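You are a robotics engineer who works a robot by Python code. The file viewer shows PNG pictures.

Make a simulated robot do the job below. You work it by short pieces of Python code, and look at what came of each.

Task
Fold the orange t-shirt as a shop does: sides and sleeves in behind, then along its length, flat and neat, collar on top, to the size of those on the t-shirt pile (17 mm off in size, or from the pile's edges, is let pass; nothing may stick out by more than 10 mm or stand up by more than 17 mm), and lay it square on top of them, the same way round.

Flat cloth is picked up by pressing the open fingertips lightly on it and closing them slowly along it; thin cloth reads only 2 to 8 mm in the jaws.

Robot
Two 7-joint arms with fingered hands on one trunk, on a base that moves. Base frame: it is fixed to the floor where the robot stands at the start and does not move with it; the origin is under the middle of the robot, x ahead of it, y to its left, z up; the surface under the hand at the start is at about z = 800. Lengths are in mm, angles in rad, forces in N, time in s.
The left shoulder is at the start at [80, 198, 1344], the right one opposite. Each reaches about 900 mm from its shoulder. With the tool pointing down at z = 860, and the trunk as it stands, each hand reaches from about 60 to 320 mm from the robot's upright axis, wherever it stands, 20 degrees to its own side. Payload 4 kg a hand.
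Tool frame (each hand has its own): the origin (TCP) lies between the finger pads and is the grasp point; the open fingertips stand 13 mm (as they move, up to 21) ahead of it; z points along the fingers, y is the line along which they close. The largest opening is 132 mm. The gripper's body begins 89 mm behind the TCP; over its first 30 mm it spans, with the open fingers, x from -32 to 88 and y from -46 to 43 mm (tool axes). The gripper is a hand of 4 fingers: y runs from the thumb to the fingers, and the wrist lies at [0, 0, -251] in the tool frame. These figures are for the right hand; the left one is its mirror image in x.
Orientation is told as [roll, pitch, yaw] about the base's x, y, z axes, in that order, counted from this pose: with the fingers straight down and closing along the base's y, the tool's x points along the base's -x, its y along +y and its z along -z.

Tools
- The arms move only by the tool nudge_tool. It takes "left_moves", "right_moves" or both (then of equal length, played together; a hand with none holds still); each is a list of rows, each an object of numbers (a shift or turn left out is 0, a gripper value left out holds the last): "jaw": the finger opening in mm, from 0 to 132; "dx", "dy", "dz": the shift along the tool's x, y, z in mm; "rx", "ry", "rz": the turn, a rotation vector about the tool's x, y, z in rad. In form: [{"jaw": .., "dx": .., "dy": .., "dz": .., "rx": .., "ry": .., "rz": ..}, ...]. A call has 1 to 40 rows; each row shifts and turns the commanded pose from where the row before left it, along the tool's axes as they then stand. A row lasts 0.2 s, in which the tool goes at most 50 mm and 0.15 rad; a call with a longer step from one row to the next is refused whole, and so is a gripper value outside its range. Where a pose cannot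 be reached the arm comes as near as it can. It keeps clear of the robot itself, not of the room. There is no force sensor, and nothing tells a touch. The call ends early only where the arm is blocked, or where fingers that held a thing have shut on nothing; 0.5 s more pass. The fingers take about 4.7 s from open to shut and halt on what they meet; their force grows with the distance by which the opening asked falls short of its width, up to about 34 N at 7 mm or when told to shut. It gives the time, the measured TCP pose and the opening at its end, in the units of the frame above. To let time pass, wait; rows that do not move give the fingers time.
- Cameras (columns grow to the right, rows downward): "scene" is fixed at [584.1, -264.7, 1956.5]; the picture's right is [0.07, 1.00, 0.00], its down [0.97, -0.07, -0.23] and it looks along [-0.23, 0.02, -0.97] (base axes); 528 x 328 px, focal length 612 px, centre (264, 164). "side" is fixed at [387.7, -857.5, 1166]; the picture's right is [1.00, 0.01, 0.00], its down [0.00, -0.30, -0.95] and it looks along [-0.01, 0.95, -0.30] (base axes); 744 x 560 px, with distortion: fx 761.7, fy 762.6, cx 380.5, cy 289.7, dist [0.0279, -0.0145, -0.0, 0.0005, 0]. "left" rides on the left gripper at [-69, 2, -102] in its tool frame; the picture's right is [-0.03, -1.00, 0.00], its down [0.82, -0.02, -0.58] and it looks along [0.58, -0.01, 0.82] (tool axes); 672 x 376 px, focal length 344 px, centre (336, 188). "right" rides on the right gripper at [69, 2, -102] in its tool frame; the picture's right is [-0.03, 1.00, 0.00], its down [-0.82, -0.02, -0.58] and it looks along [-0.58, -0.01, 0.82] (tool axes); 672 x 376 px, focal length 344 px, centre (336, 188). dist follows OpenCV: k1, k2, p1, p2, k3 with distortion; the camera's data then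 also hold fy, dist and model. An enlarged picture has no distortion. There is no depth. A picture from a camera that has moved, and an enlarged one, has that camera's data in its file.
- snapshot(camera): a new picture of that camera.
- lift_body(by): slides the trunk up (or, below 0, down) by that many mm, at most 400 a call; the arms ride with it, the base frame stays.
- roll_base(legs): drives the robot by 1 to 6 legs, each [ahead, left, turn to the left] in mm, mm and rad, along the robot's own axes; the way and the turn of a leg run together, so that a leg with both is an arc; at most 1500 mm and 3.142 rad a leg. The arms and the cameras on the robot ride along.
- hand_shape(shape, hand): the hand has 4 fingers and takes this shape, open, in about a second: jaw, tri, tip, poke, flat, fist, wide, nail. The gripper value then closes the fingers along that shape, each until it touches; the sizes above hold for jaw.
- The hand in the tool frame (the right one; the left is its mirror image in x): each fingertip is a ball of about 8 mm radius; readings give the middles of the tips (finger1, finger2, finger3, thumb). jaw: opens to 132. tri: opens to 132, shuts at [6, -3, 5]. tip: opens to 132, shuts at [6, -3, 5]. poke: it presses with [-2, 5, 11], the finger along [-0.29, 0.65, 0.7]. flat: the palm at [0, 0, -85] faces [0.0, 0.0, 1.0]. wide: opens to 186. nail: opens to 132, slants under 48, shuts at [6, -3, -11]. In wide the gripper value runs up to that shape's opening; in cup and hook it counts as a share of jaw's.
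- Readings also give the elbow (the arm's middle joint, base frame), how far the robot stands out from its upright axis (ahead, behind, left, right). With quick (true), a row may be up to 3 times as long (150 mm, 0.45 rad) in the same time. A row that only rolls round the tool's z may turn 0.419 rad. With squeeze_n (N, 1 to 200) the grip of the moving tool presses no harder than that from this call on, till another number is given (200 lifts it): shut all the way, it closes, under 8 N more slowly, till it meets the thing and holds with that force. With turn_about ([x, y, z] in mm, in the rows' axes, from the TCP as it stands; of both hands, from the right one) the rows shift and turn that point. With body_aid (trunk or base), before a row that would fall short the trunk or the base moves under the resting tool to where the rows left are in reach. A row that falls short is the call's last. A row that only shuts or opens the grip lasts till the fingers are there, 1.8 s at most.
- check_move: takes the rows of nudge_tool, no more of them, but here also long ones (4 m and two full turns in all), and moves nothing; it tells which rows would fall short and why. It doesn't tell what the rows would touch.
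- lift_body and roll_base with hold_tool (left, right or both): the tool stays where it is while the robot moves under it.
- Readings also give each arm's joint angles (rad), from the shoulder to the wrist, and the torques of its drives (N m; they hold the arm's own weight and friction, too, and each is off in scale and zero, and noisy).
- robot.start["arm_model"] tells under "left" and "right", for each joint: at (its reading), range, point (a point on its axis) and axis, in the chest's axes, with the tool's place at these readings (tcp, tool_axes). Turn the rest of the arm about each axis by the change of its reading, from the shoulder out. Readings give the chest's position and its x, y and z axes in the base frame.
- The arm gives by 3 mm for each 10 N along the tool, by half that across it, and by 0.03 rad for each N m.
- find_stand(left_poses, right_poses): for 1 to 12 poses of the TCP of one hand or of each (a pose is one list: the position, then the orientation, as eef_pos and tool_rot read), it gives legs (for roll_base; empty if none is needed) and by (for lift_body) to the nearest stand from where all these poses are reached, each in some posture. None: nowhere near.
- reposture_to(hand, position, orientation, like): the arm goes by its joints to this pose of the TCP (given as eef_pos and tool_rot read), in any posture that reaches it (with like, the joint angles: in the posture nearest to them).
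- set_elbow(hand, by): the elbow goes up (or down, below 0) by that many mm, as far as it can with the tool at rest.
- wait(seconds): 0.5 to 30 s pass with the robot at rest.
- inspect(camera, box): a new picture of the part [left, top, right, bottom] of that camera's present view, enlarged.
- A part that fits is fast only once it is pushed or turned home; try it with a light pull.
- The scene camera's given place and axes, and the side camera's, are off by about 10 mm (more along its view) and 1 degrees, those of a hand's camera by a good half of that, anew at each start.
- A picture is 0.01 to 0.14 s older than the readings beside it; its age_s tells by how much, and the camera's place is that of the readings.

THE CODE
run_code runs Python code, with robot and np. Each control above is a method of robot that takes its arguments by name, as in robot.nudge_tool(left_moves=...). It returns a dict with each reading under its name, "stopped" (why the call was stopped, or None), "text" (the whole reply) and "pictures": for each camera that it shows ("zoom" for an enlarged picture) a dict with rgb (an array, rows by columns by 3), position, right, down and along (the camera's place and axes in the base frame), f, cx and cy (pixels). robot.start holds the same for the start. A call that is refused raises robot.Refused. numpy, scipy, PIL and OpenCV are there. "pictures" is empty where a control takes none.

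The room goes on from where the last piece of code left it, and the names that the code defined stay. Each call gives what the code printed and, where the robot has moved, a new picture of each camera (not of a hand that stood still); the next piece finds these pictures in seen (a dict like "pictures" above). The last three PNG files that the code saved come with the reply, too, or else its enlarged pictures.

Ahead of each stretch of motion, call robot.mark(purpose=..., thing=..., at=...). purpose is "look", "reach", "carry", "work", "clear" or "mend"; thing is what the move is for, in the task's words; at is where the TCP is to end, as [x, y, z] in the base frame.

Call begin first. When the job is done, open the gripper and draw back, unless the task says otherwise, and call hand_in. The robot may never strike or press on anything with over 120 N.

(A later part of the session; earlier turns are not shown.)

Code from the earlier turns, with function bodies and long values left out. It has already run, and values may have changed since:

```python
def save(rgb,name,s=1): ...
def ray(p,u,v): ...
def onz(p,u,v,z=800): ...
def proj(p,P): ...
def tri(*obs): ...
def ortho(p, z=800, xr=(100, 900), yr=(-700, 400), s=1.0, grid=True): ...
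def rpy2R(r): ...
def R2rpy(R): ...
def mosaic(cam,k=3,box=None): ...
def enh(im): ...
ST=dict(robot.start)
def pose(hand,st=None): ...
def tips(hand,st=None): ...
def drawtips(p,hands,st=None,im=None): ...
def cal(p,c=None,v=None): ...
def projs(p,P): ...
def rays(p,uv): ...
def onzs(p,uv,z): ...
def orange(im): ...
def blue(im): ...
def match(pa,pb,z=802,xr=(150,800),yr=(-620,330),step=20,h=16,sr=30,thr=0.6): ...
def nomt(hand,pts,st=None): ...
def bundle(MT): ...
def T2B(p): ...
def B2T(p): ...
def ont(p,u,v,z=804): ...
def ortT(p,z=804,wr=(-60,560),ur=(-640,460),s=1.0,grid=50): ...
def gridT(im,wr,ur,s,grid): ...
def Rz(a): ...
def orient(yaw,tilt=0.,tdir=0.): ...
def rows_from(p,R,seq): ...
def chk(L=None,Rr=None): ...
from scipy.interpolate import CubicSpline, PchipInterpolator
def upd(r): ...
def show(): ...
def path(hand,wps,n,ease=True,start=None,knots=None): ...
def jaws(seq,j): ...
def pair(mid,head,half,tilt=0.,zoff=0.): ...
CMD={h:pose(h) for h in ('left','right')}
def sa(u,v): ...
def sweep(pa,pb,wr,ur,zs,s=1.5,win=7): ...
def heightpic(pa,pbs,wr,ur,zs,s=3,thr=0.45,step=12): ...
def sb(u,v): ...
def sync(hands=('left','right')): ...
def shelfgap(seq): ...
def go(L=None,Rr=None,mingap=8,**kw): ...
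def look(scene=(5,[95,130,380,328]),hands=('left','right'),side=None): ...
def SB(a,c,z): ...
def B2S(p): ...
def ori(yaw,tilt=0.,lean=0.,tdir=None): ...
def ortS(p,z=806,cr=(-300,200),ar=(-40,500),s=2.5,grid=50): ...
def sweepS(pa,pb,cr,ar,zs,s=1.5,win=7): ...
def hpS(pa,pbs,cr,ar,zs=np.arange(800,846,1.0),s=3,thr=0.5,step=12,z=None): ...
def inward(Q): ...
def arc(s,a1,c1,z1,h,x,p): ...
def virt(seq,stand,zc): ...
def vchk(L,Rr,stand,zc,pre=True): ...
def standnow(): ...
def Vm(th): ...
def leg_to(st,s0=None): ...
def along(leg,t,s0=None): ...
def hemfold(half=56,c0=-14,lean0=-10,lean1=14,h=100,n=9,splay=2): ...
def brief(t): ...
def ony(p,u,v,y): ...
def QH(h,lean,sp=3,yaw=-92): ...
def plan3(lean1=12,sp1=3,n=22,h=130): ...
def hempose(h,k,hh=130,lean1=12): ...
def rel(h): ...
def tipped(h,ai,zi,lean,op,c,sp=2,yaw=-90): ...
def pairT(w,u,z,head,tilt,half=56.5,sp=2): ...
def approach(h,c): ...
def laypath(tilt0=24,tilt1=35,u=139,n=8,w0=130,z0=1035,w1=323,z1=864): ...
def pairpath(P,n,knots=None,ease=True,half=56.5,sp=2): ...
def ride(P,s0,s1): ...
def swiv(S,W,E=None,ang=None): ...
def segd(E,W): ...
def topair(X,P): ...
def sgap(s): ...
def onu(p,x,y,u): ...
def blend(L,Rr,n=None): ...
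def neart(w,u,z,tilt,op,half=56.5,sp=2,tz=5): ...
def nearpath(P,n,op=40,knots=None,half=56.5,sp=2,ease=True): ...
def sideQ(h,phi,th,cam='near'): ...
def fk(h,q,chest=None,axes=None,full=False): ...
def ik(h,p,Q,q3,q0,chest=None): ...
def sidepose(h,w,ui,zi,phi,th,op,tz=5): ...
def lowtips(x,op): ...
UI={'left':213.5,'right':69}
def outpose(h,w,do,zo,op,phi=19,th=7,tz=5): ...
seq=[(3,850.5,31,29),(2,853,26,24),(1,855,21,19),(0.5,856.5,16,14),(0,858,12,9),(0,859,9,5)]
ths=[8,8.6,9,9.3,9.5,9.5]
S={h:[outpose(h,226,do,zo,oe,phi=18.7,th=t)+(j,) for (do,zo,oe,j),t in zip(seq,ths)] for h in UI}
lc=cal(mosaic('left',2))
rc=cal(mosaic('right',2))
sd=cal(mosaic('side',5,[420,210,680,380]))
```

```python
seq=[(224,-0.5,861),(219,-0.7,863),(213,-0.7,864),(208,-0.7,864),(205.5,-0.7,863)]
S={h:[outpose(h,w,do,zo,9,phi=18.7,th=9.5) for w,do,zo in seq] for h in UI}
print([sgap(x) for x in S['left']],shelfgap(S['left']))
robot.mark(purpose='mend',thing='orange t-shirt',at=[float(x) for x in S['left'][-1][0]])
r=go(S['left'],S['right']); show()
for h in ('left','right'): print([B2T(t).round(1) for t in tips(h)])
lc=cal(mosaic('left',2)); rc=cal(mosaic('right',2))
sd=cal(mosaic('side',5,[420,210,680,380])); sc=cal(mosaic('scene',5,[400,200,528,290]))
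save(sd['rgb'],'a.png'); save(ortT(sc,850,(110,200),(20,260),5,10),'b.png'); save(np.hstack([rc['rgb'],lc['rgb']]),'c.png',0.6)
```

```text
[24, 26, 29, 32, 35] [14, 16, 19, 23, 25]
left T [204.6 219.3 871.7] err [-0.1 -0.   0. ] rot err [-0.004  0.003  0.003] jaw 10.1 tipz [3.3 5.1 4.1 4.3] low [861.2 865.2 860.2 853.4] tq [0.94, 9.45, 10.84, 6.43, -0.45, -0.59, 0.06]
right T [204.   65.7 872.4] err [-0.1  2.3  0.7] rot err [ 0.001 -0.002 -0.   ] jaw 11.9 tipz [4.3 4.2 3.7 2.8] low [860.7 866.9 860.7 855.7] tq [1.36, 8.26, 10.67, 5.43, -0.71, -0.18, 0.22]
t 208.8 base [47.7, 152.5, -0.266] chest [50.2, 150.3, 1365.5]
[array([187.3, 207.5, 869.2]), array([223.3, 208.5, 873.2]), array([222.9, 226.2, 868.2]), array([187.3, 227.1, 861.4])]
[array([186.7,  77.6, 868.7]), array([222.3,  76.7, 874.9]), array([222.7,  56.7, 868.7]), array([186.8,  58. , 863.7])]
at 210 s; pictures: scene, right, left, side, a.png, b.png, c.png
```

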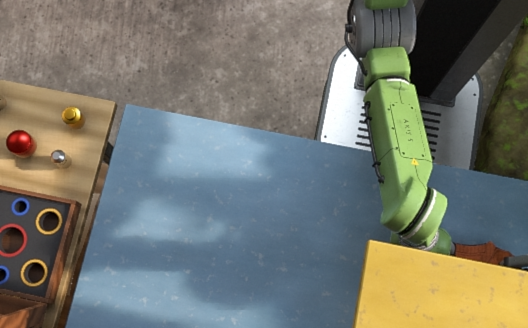

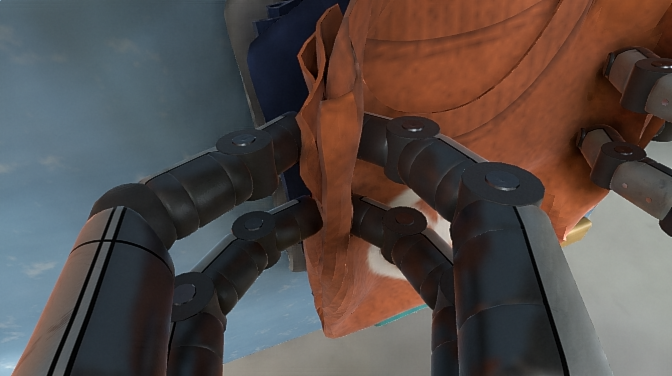

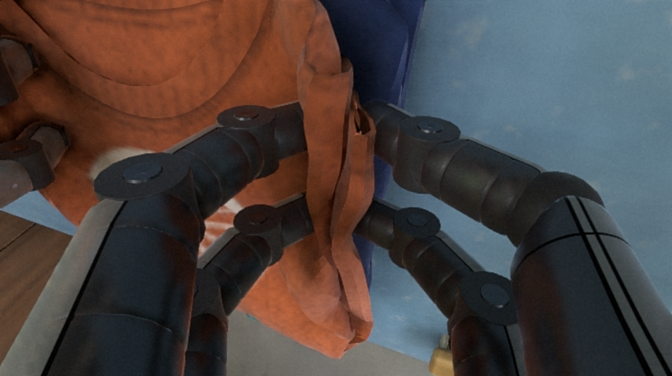

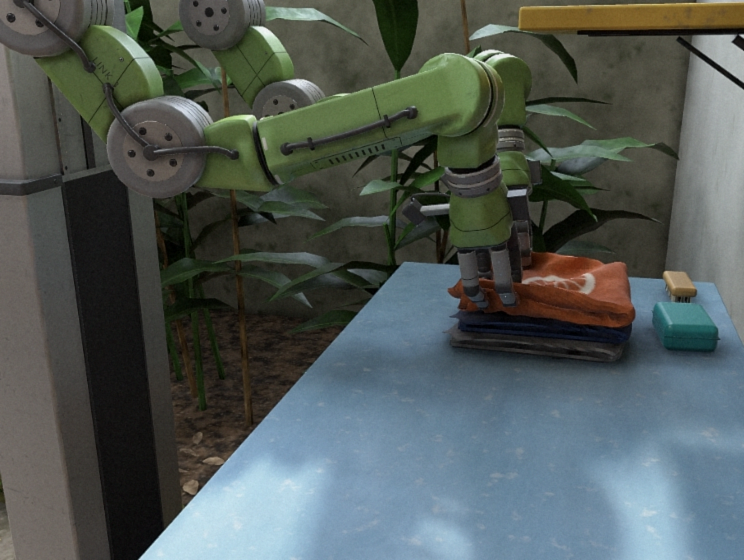

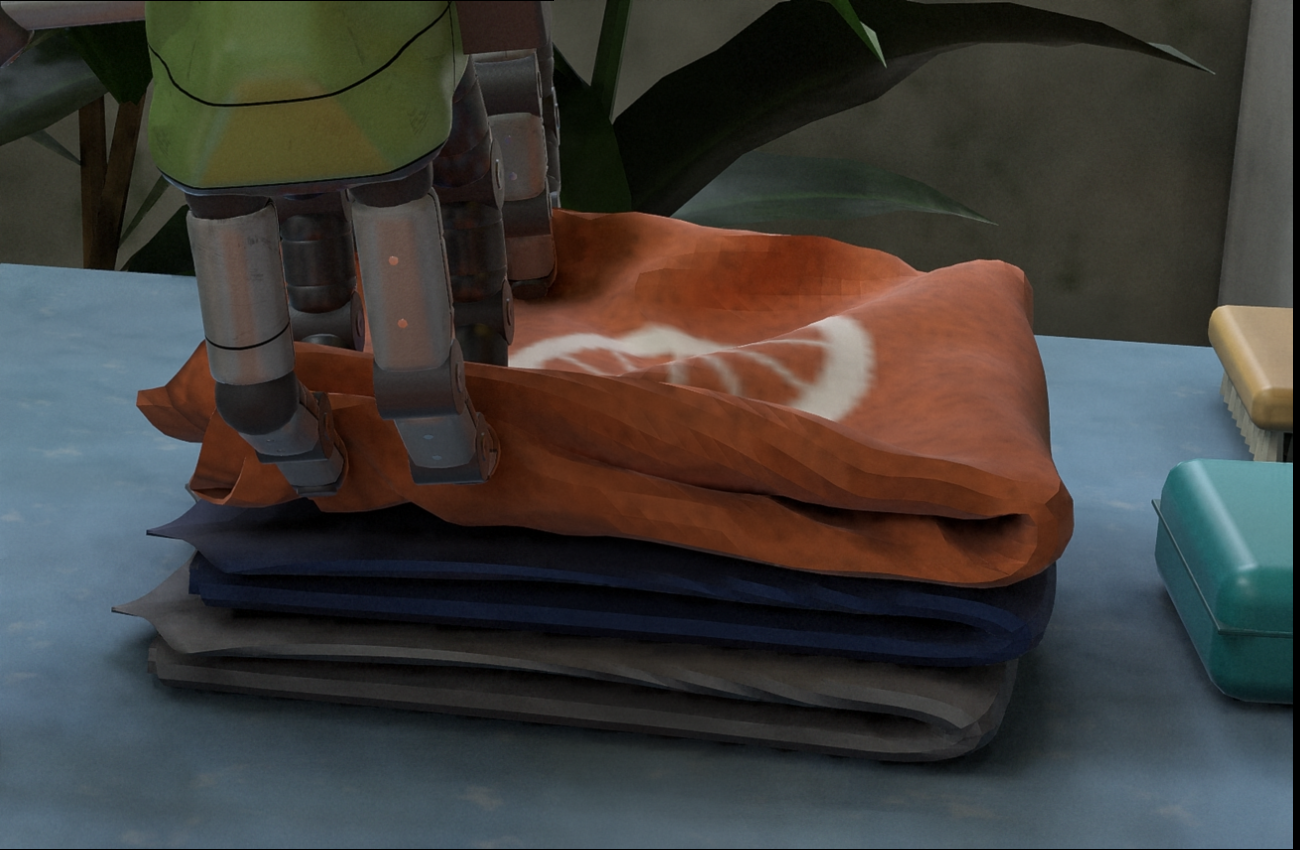

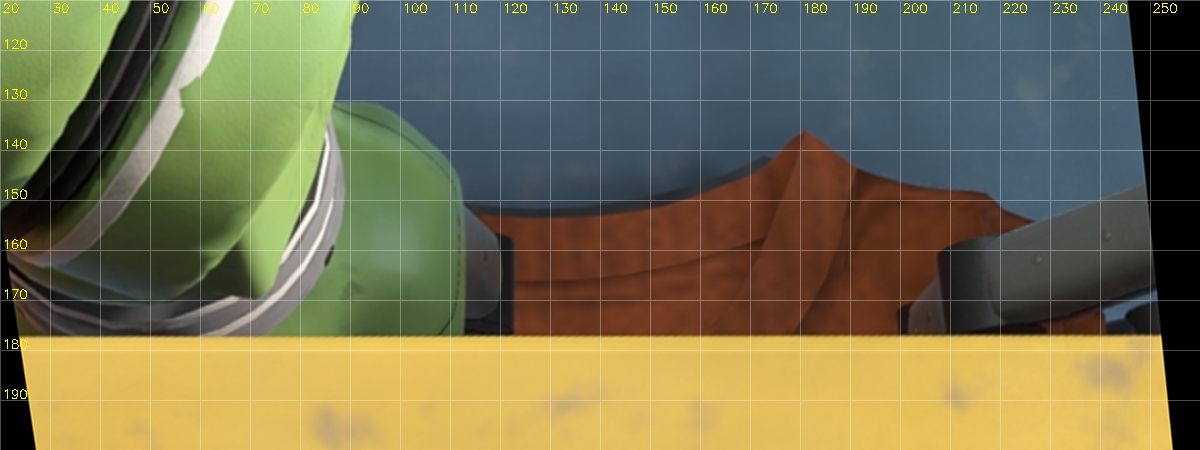

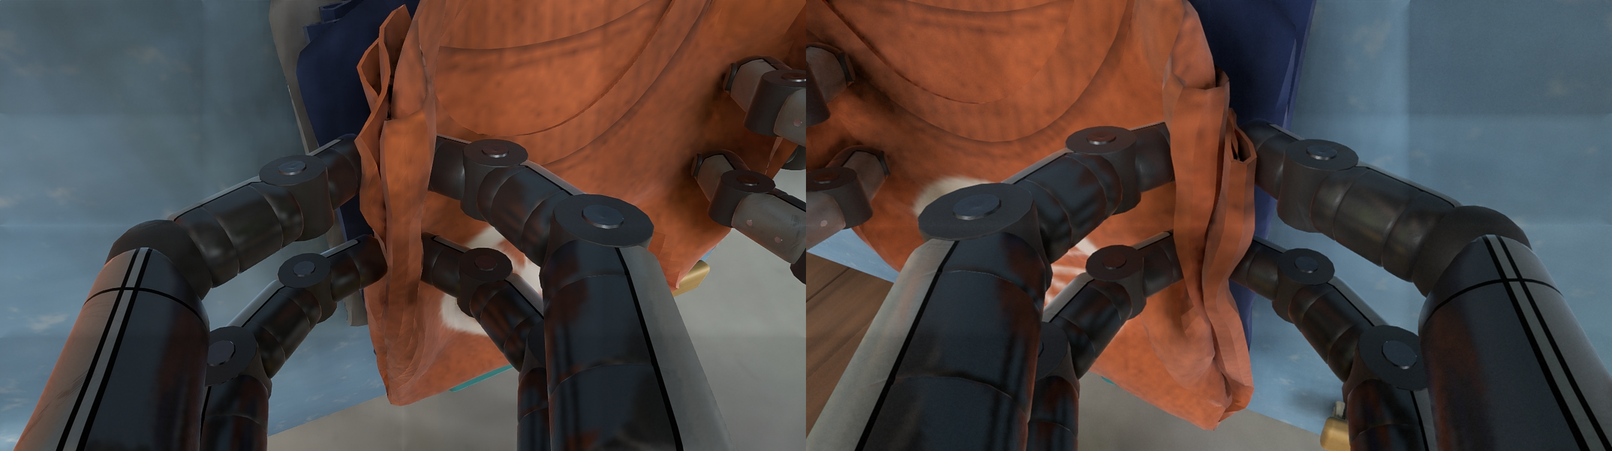

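```python
def innerof(h,op=9):
    t=lowtips(CMD[h],op); d=np.abs(t[:,1]-142); return t[np.argsort(d)[:2]].mean(0)
I0={h:innerof(h) for h in UI}; print(I0)
seq=[(866,9,None,9),(862,9,None,8.3),(859.5,9,None,7.5),(859,14,17,7),(859,20,23,7),(859,26,29,7),(859,32,34,7),(859,34,34,7)]
S={h:[sidepose(h,205.5,I0[h][1]+(-0.7 if h=='left' else 0.3),z,18.7,t,oe)+(j,) for z,oe,j,t in seq] for h in UI}
print([sgap(x) for x in S['left']],shelfgap(S['left']))
robot.mark(purpose='mend',thing='orange t-shirt',at=[float(x) for x in S['left'][-1][0]])
r=go(S['left'],S['right']); show()
for h in ('left','right'): print([B2T(t).round(1) for t in tips(h)])
lc=cal(mosaic('left',2)); rc=cal(mosaic('right',2))
sd=cal(mosaic('side',5,[420,210,680,380]))
save(sd['rgb'],'a.png'); save(lc['rgb'],'b.png'); save(rc['rgb'],'c.png')
```

```text
{'left': array([205.5       , 205.91974306, 871.01532476]), 'right': array([205.5       ,  76.98025694, 871.01532476])}
[37, 37, 36, 36, 37, 37, 38, 39] [27, 27, 27, 26, 27, 27, 28, 28]
left T [204.7 231.2 856.1] err [0.  0.8 0.4] rot err [-0.002 -0.003  0.003] jaw 35.6 tipz [5.3 4.6 5.3 6.3] low [850.5 854.4 837.2 832.1] tq [-0.93, 8.3, 10.46, 6.19, 0.35, 0.0, 0.05]
right T [204.8  53.4 856.5] err [0.2 1.4 0.8] rot err [-0.002 -0.003 -0.003] jaw 36.0 tipz [5.8 6.5 5.7 5. ] low [850.3 852.6 837.7 833.6] tq [-0.53, 7.89, 10.67, 5.6, 0.13, 0.03, 0.26]
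t 211.7 base [47.7, 152.5, -0.266] chest [50.0, 150.4, 1365.5]
[array([187.4, 200.8, 858.5]), array([223.3, 205.7, 862.4]), array([223.1, 254. , 845.2]), array([187.4, 251.8, 840.1])]
[array([187.2,  84.1, 858.3]), array([223.7,  78.6, 860.6]), array([223.7,  31.8, 845.7]), array([187. ,  32. , 841.6])]
at 212 s; pictures: scene, right, left, side, a.png, b.png, c.png
```

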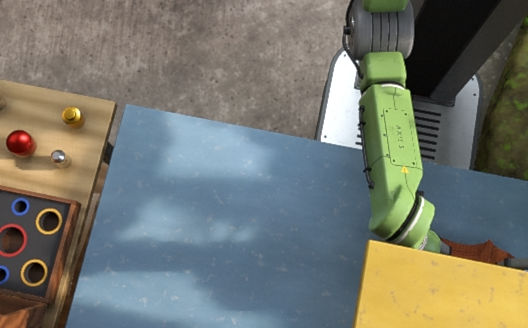

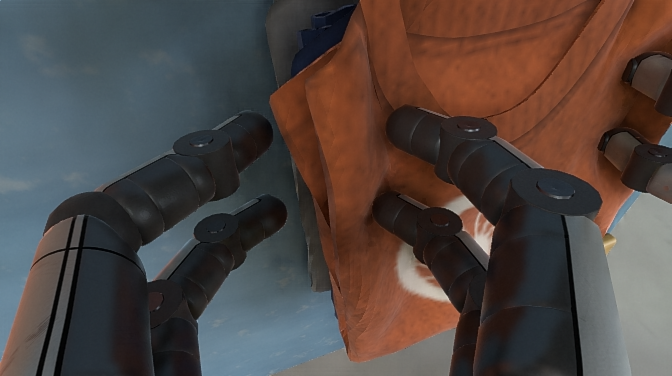

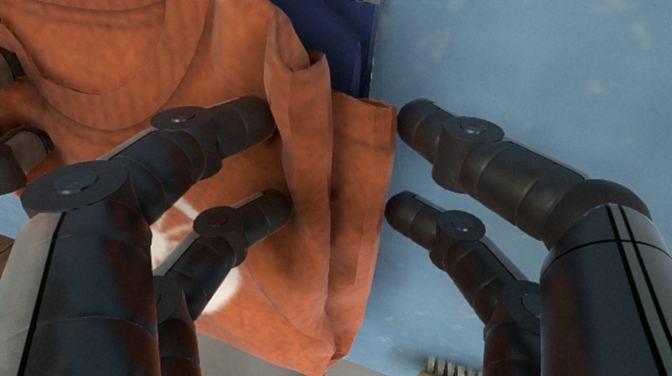

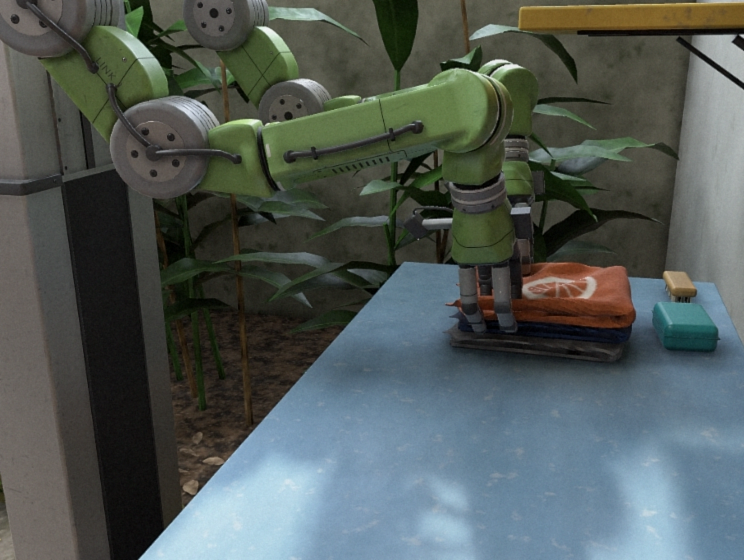

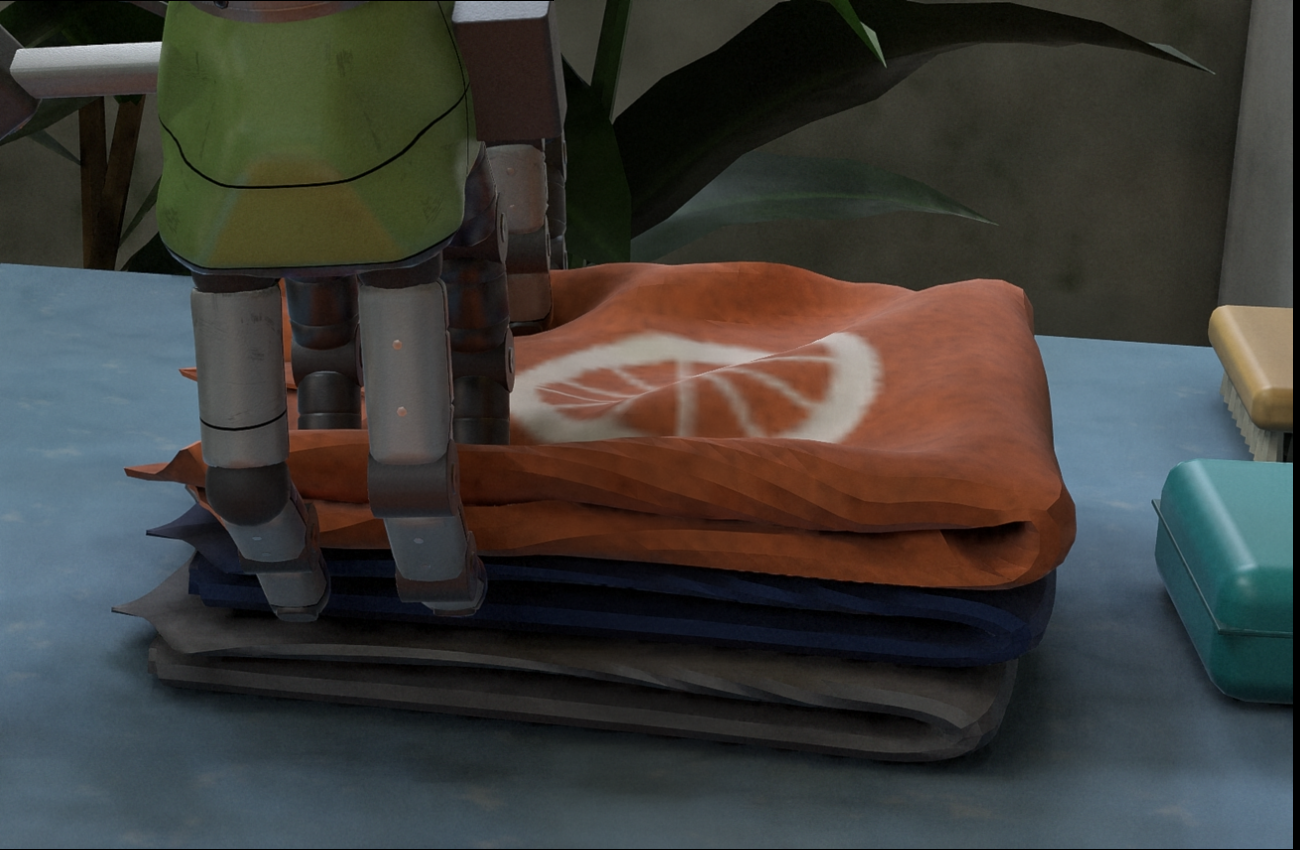

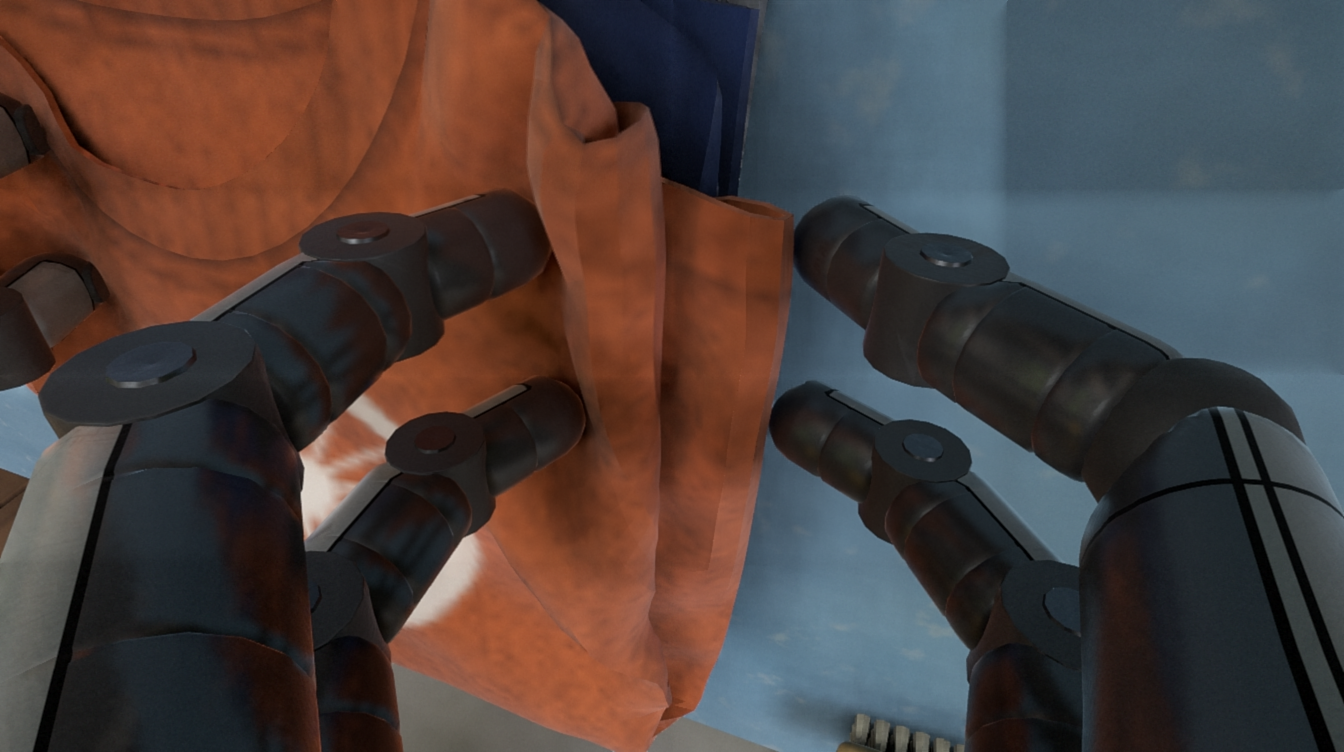

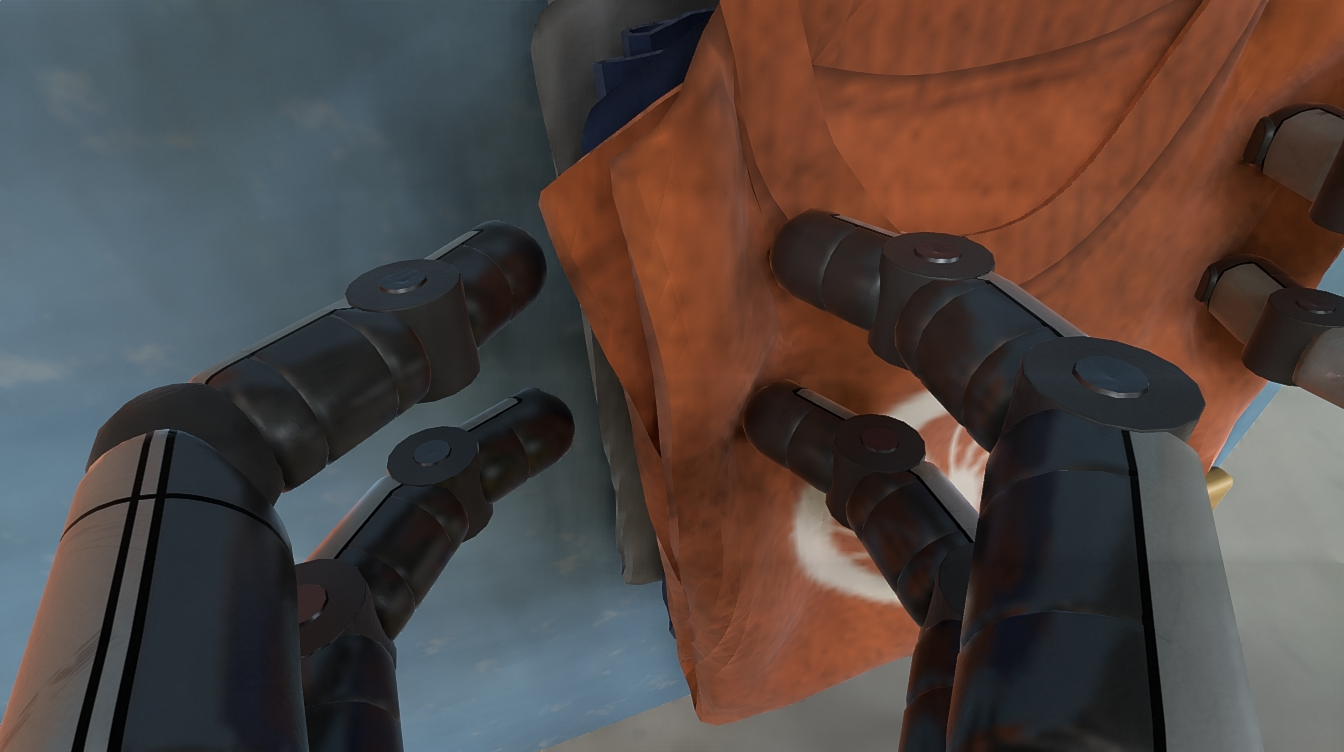

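```python
a=ortT(lc,847,(140,330),(160,280),4.5,10); b=ortT(rc,847,(140,330),(10,130),4.5,10)
save(np.hstack([b,a]),'a.png'); print(B2T(lc['position']),B2T(rc['position']))
sc=cal(mosaic('scene',5,[400,200,528,290])); save(ortT(sc,846,(110,200),(20,260),5,10),'b.png')
for nm,x,y,u in [('neck tip R',125,469,76),('neck tip L',179,372,182),('apex',1076,525,60),('apex far',1033,320,215),('nose top',1020,470,75),('far top',990,280,215),('L edge top',760,263,215),('R edge top',600,440,65)]:
    print(nm,onu(sd,x,y,u))
```

```text
[126.96751831 257.42373579 942.06954407] [121.72295967  28.45676983 947.47539978]
neck tip R [136.8  76.  850.3]
neck tip L [131.7 182.  842.6]
apex [361.5  60.  861.5]
apex far [356.  215.  864.8]
nose top [348.9  75.  868.8]
far top [344.1 215.  875.1]
L edge top [284.3 215.  875.6]
R edge top [253.   65.  871.4]
at 212 s; pictures: a.png, b.png
```

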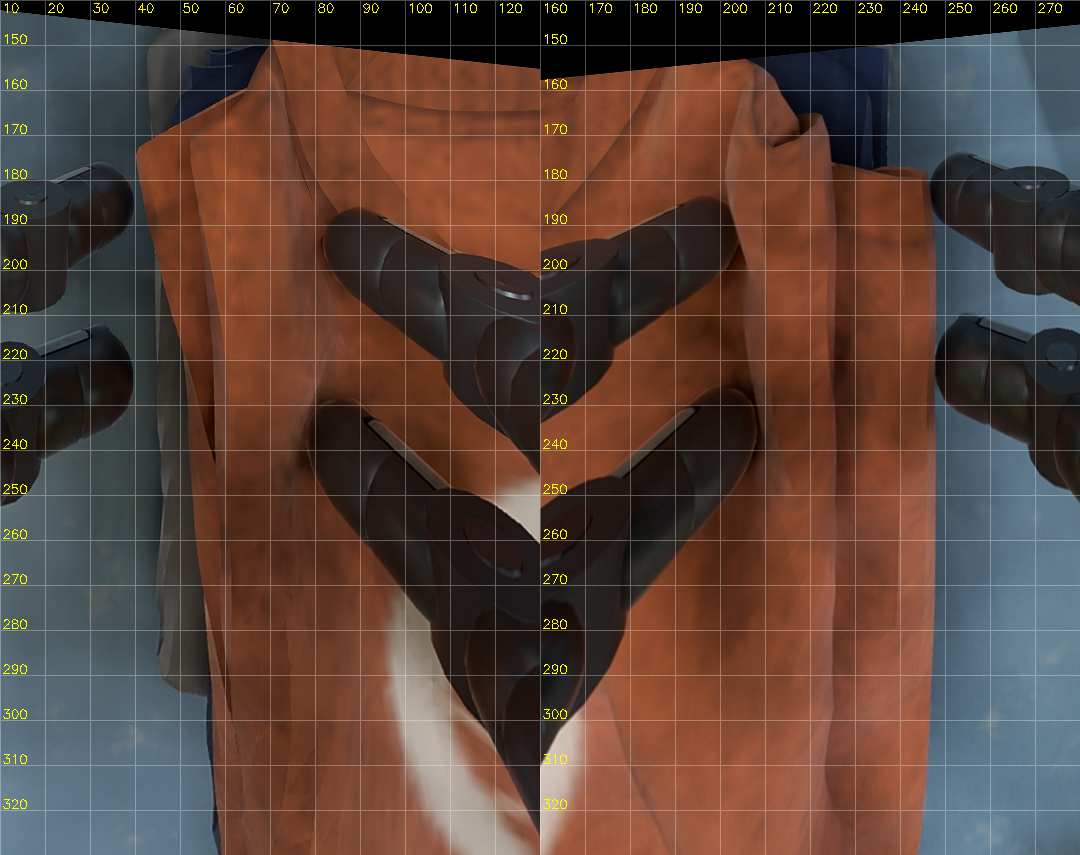

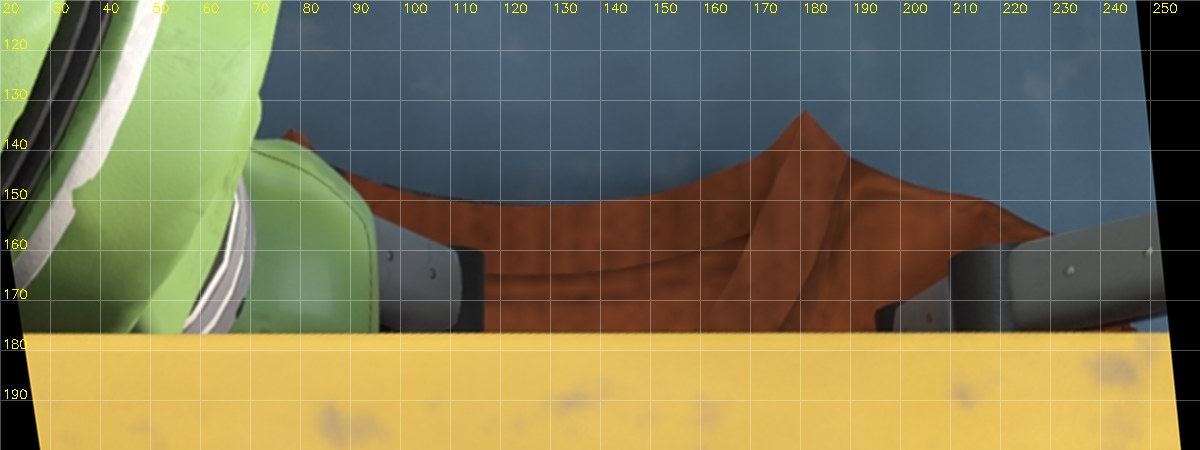

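```python
def op_path(h,K,n,knots=None):
    """K rows: w,do,zo,op,phi,th"""
    K=np.array(K,float)
    if knots is None:
        d=np.linalg.norm(np.diff(K[:,:3],axis=0),axis=1)+0.5*np.abs(np.diff(K[:,3]))+1e-3; s=np.r_[0,np.cumsum(d)]; s/=s[-1]
    else: s=np.array(knots,float)
    X=PchipInterpolator(s,K)(np.arange(1,n+1)/n)
    Xn=np.vstack([X[1:],X[-1:]])
    return [outpose(h,x[0],x[1],x[2],x[3],phi=x[4],th=x[5])+(float(np.round(0.5*(x[3]+y[3]),1)),) for x,y in zip(X,Xn)]
def outerof(h,op):
    t=lowtips(CMD[h],op); d=np.abs(t[:,1]-142); o=t[np.argsort(d)[2:]].mean(0); s=1 if h=='left' else -1
    return [o[0],s*(o[1]-{'left':230.3,'right':52.6}[h]),o[2],op]
print(outerof('left',34),outerof('right',34))
kn=[0,0.22,0.42,0.66,0.83,1]
KL=[outerof('left',34)+[18.7,7],[205,26,856,34,18.7,9],[205,24,866,38,18.7,11],[205,7,866,52,19,10],[206,4,860,52,19,6],[206,4,850.3,52,19,3.5]]
KR=[outerof('right',34)+[18.7,7],[204,27,856,34,18.7,9],[202,25,866,38,18.7,11],[200,12,868,50,18.7,12],[200,10,862,50,18.7,12],[200,10,853.5,50,18.7,12]]
L=op_path('left',KL,13,kn); Rr=op_path('right',KR,13,kn)
print([sgap(x) for x in L],shelfgap(L),shelfgap(Rr))
print([lowtips(x,x[2]).round()[[1,2],1:].tolist() for x in L])
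print(lowtips(L[-1],52).round(1),lowtips(Rr[-1],50).round(1))
go(L,Rr,dry=True)
```

```text
[np.float64(205.50000000000009), np.float64(22.28025694365084), np.float64(842.9693504707163), 34] [np.float64(205.49999999999994), np.float64(22.68025694365075), np.float64(842.9693504707163), 34]
[37, 36, 35, 36, 36, 36, 34, 32, 29, 23, 19, 19, 20] [27, 26, 26, 26, 27, 27, 25, 23, 20, 14, 10, 9, 10] [27, 27, 27, 28, 29, 31, 32, 33, 34, 35, 37, 39, 41]
[[[255.0, 850.0], [207.0, 862.0]], [[257.0, 855.0], [208.0, 866.0]], [[257.0, 859.0], [208.0, 870.0]], [[257.0, 864.0], [206.0, 875.0]], [[257.0, 868.0], [203.0, 879.0]], [[255.0, 869.0], [197.0, 881.0]], [[249.0, 869.0], [186.0, 883.0]], [[241.0, 869.0], [175.0, 885.0]], [[237.0, 868.0], [171.0, 885.0]], [[236.0, 865.0], [170.0, 883.0]], [[235.0, 861.0], [169.0, 880.0]], [[235.0, 857.0], [170.0, 876.0]], [[235.0, 851.0], [170.0, 871.0]]]
[[224.  170.4 873.5]
 [224.  234.7 851.3]
 [188.  169.6 871.4]
 [188.  233.9 849.3]] [[182.4 106.3 871.1]
 [182.4  43.8 850. ]
 [217.6 103.9 878.2]
 [217.6  41.4 857. ]]
shelf gap 9
shelf gap 27
left_moves 13 9.2 0.036
right_moves 13 7.5 0.015
every row is in reach
at 212 s; pictures: scene, side
```

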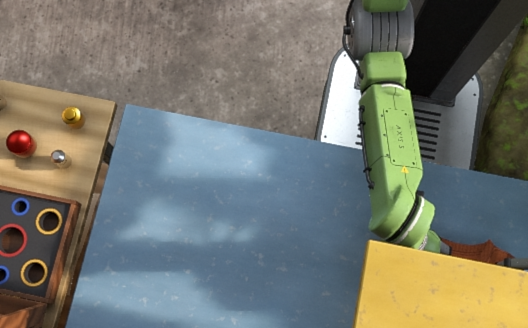

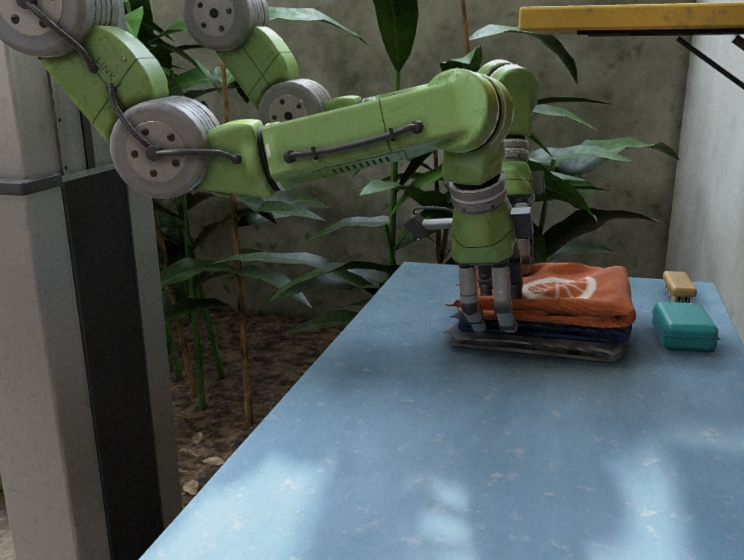

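```python
KL[4][5]=8; KL[5][5]=5; KL[5][2]=850.3
L=op_path('left',KL,13,kn); print(min(shelfgap(L)),min(sgap(x) for x in L))
robot.mark(purpose='mend',thing='orange t-shirt',at=[float(x) for x in L[-1][0]])
r=go(L,Rr,squeeze_n=200); show()
for h in ('left','right'): print([B2T(t).round(1) for t in tips(h)])
lc=cal(mosaic('left',2)); rc=cal(mosaic('right',2))
sd=cal(mosaic('side',5,[420,210,680,380]))
save(sd['rgb'],'a.png'); save(lc['rgb'],'b.png'); save(rc['rgb'],'c.png')
```

```text
14 24
left T [206.3 205.4 869.2] err [1.1 1.4 3.1] rot err [ 0.004 -0.005  0.003] jaw 50.4 tipz [4.8 5.3 4.4 5.1] low [865.9 868.5 847.9 844.7] tq [-1.5, 8.0, 8.69, 4.28, 0.48, 0.15, 0.01]
right T [197.9  73.7 870. ] err [-0.7  1.6  1.3] rot err [-0.001 -0.     0.005] jaw 49.7 tipz [5.3 4.2 5.6 5.6] low [863.8 871.9 850.  842.7] tq [-0.63, 7.38, 9.95, 4.95, 0.22, 0.26, 0.22]
t 214.9 base [47.7, 152.6, -0.266] chest [49.0, 150.6, 1365.7]
[array([188.6, 171.4, 873.9]), array([225.4, 172.8, 876.5]), array([224.5, 236.2, 855.9]), array([189.6, 233.2, 852.7])]
[array([181.2, 107. , 871.8]), array([216.5, 104.1, 879.9]), array([216.8,  43.6, 858. ]), array([181.7,  45.2, 850.7])]
at 215 s; pictures: scene, right, left, side, a.png, b.png, c.png
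```

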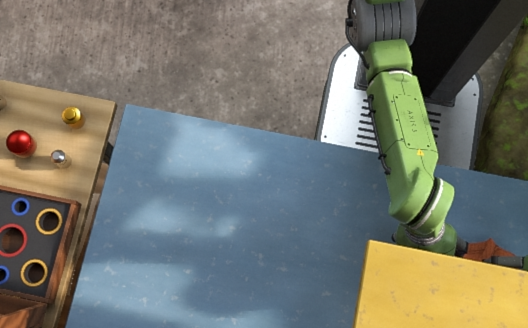

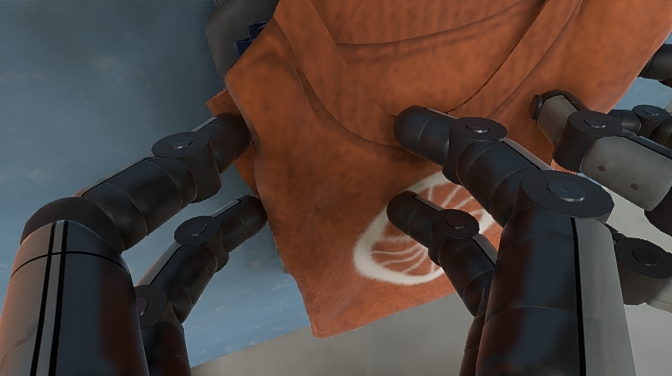

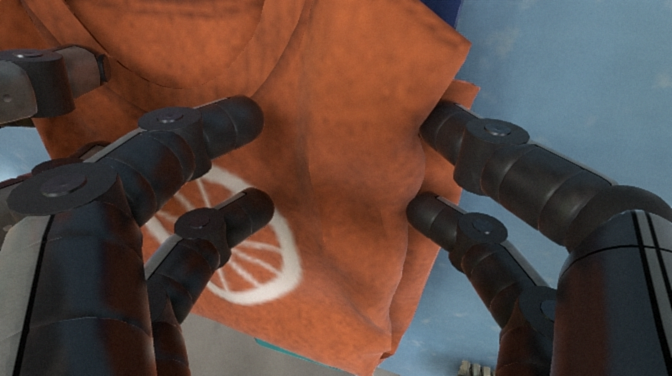

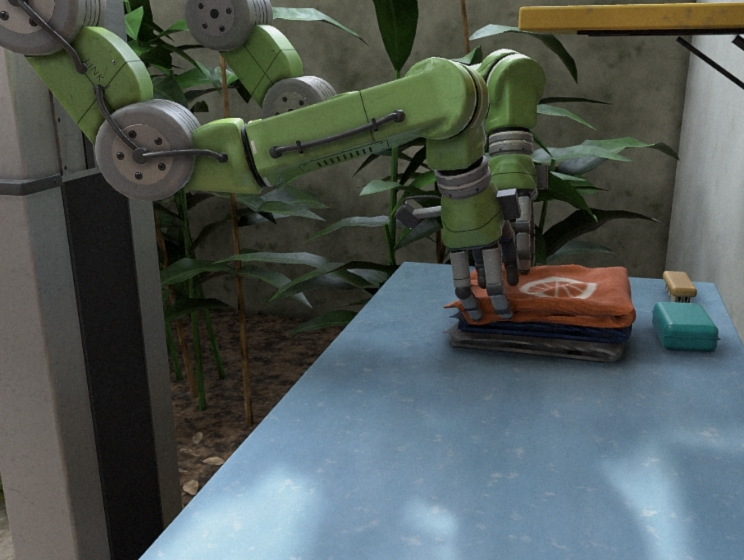

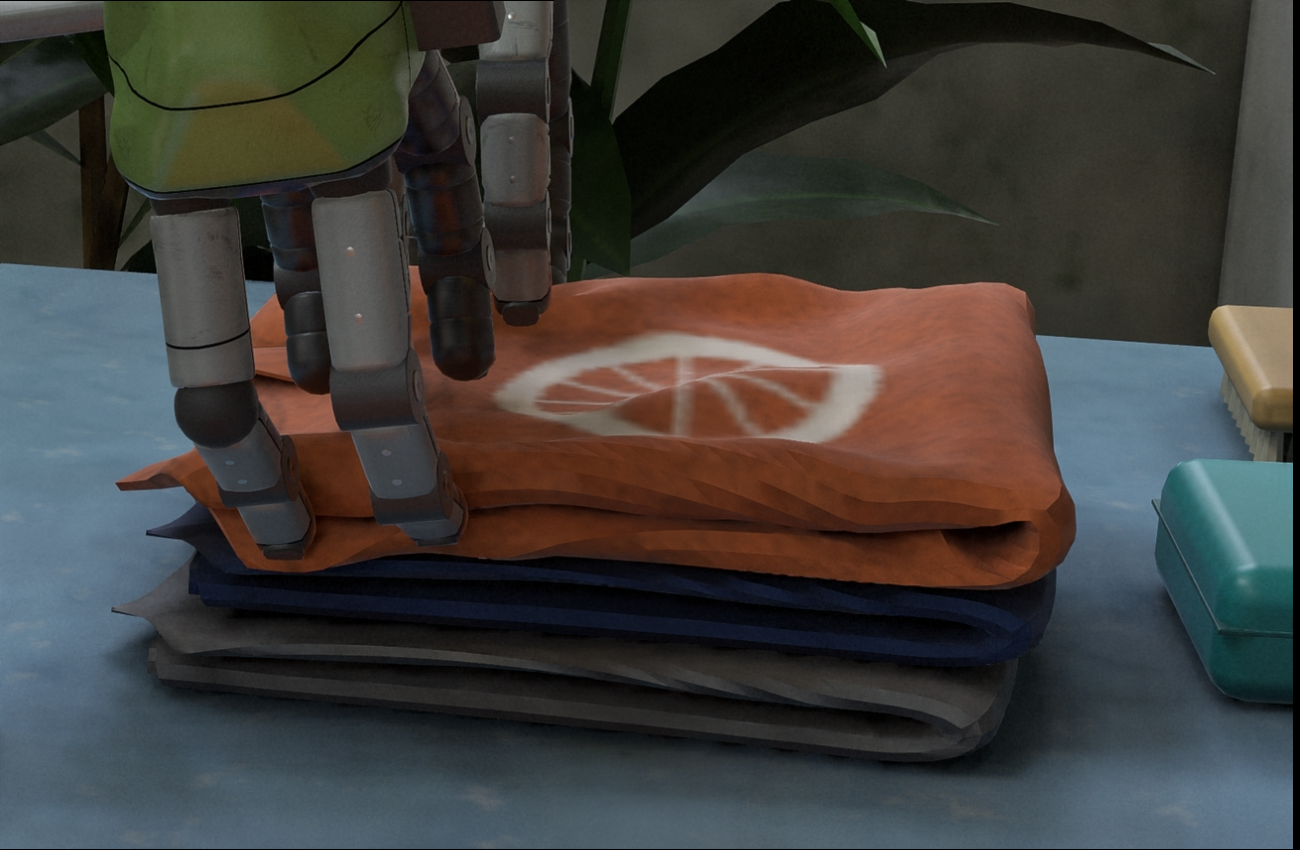

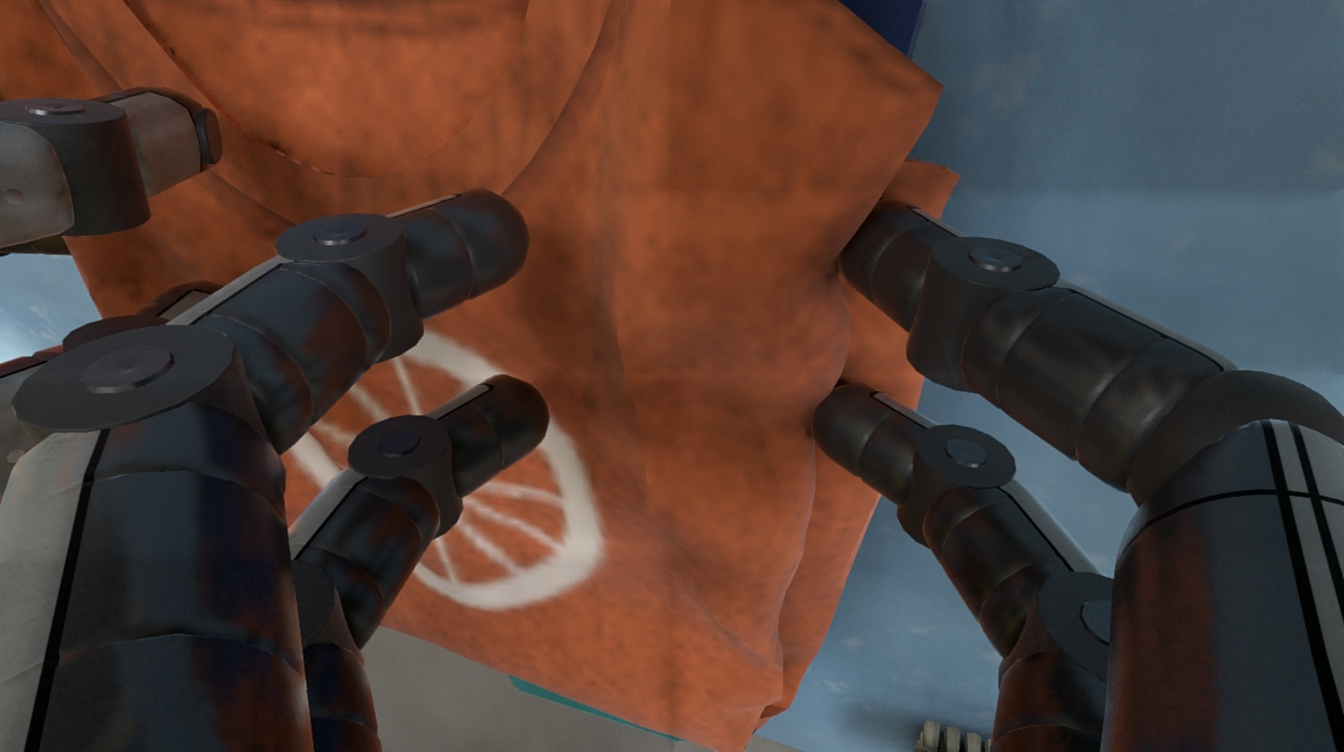

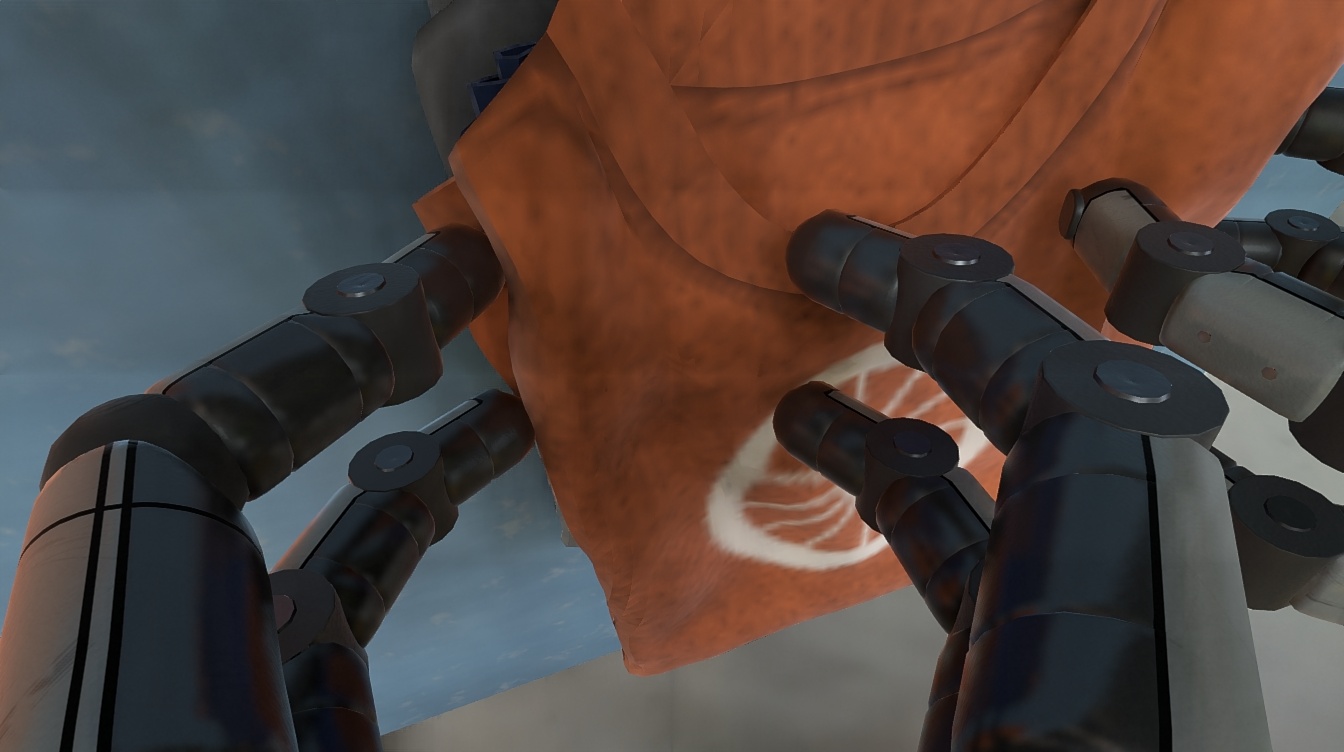

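```python
KL2=[KL[-1],[206,-12,851.5,35,19,5]]; KR2=[KR[-1],[200,-6,854,33,18.7,12]]
L=op_path('left',KL2,5); Rr=op_path('right',KR2,5)
r=go(L,Rr); show()
for h in ('left','right'): print([B2T(t).round(1) for t in tips(h)])
lc=cal(mosaic('left',2)); rc=cal(mosaic('right',2))
a=ortT(lc,847,(140,330),(160,280),4.5,10); b=ortT(rc,847,(140,330),(10,130),4.5,10)
save(np.hstack([b,a]),'a.png'); save(lc['rgb'],'b.png'); save(rc['rgb'],'c.png')
```

```text
left T [205.7 195.3 867.1] err [-0.  -0.6  2.6] rot err [-0.004 -0.006  0.002] jaw 34.9 tipz [4.8 4.8 5.  3.5] low [861.7 864.8 847.5 847. ] tq [0.28, 7.6, 8.89, 4.14, -0.68, -0.42, -0.01]
right T [198.4  81.6 869. ] err [-0.1  1.5  2.5] rot err [-0.    -0.001  0.004] jaw 34.6 tipz [5.6 4.3 4.9 4.4] low [860.3 868.8 851.5 846.2] tq [0.48, 6.52, 8.82, 4.08, -0.46, 0.01, 0.19]
t 216.4 base [47.7, 152.5, -0.266] chest [48.7, 150.0, 1365.7]
[array([187.7, 167.9, 869.7]), array([223.5, 169.3, 872.8]), array([224.2, 218.9, 855.5]), array([188.1, 214.4, 855. ])]
[array([182.4, 108. , 868.3]), array([217.4, 105.8, 876.8]), array([217.5,  56.7, 859.5]), array([181.8,  62.9, 854.2])]
at 216 s; pictures: scene, right, left, side, a.png, b.png, c.png
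```

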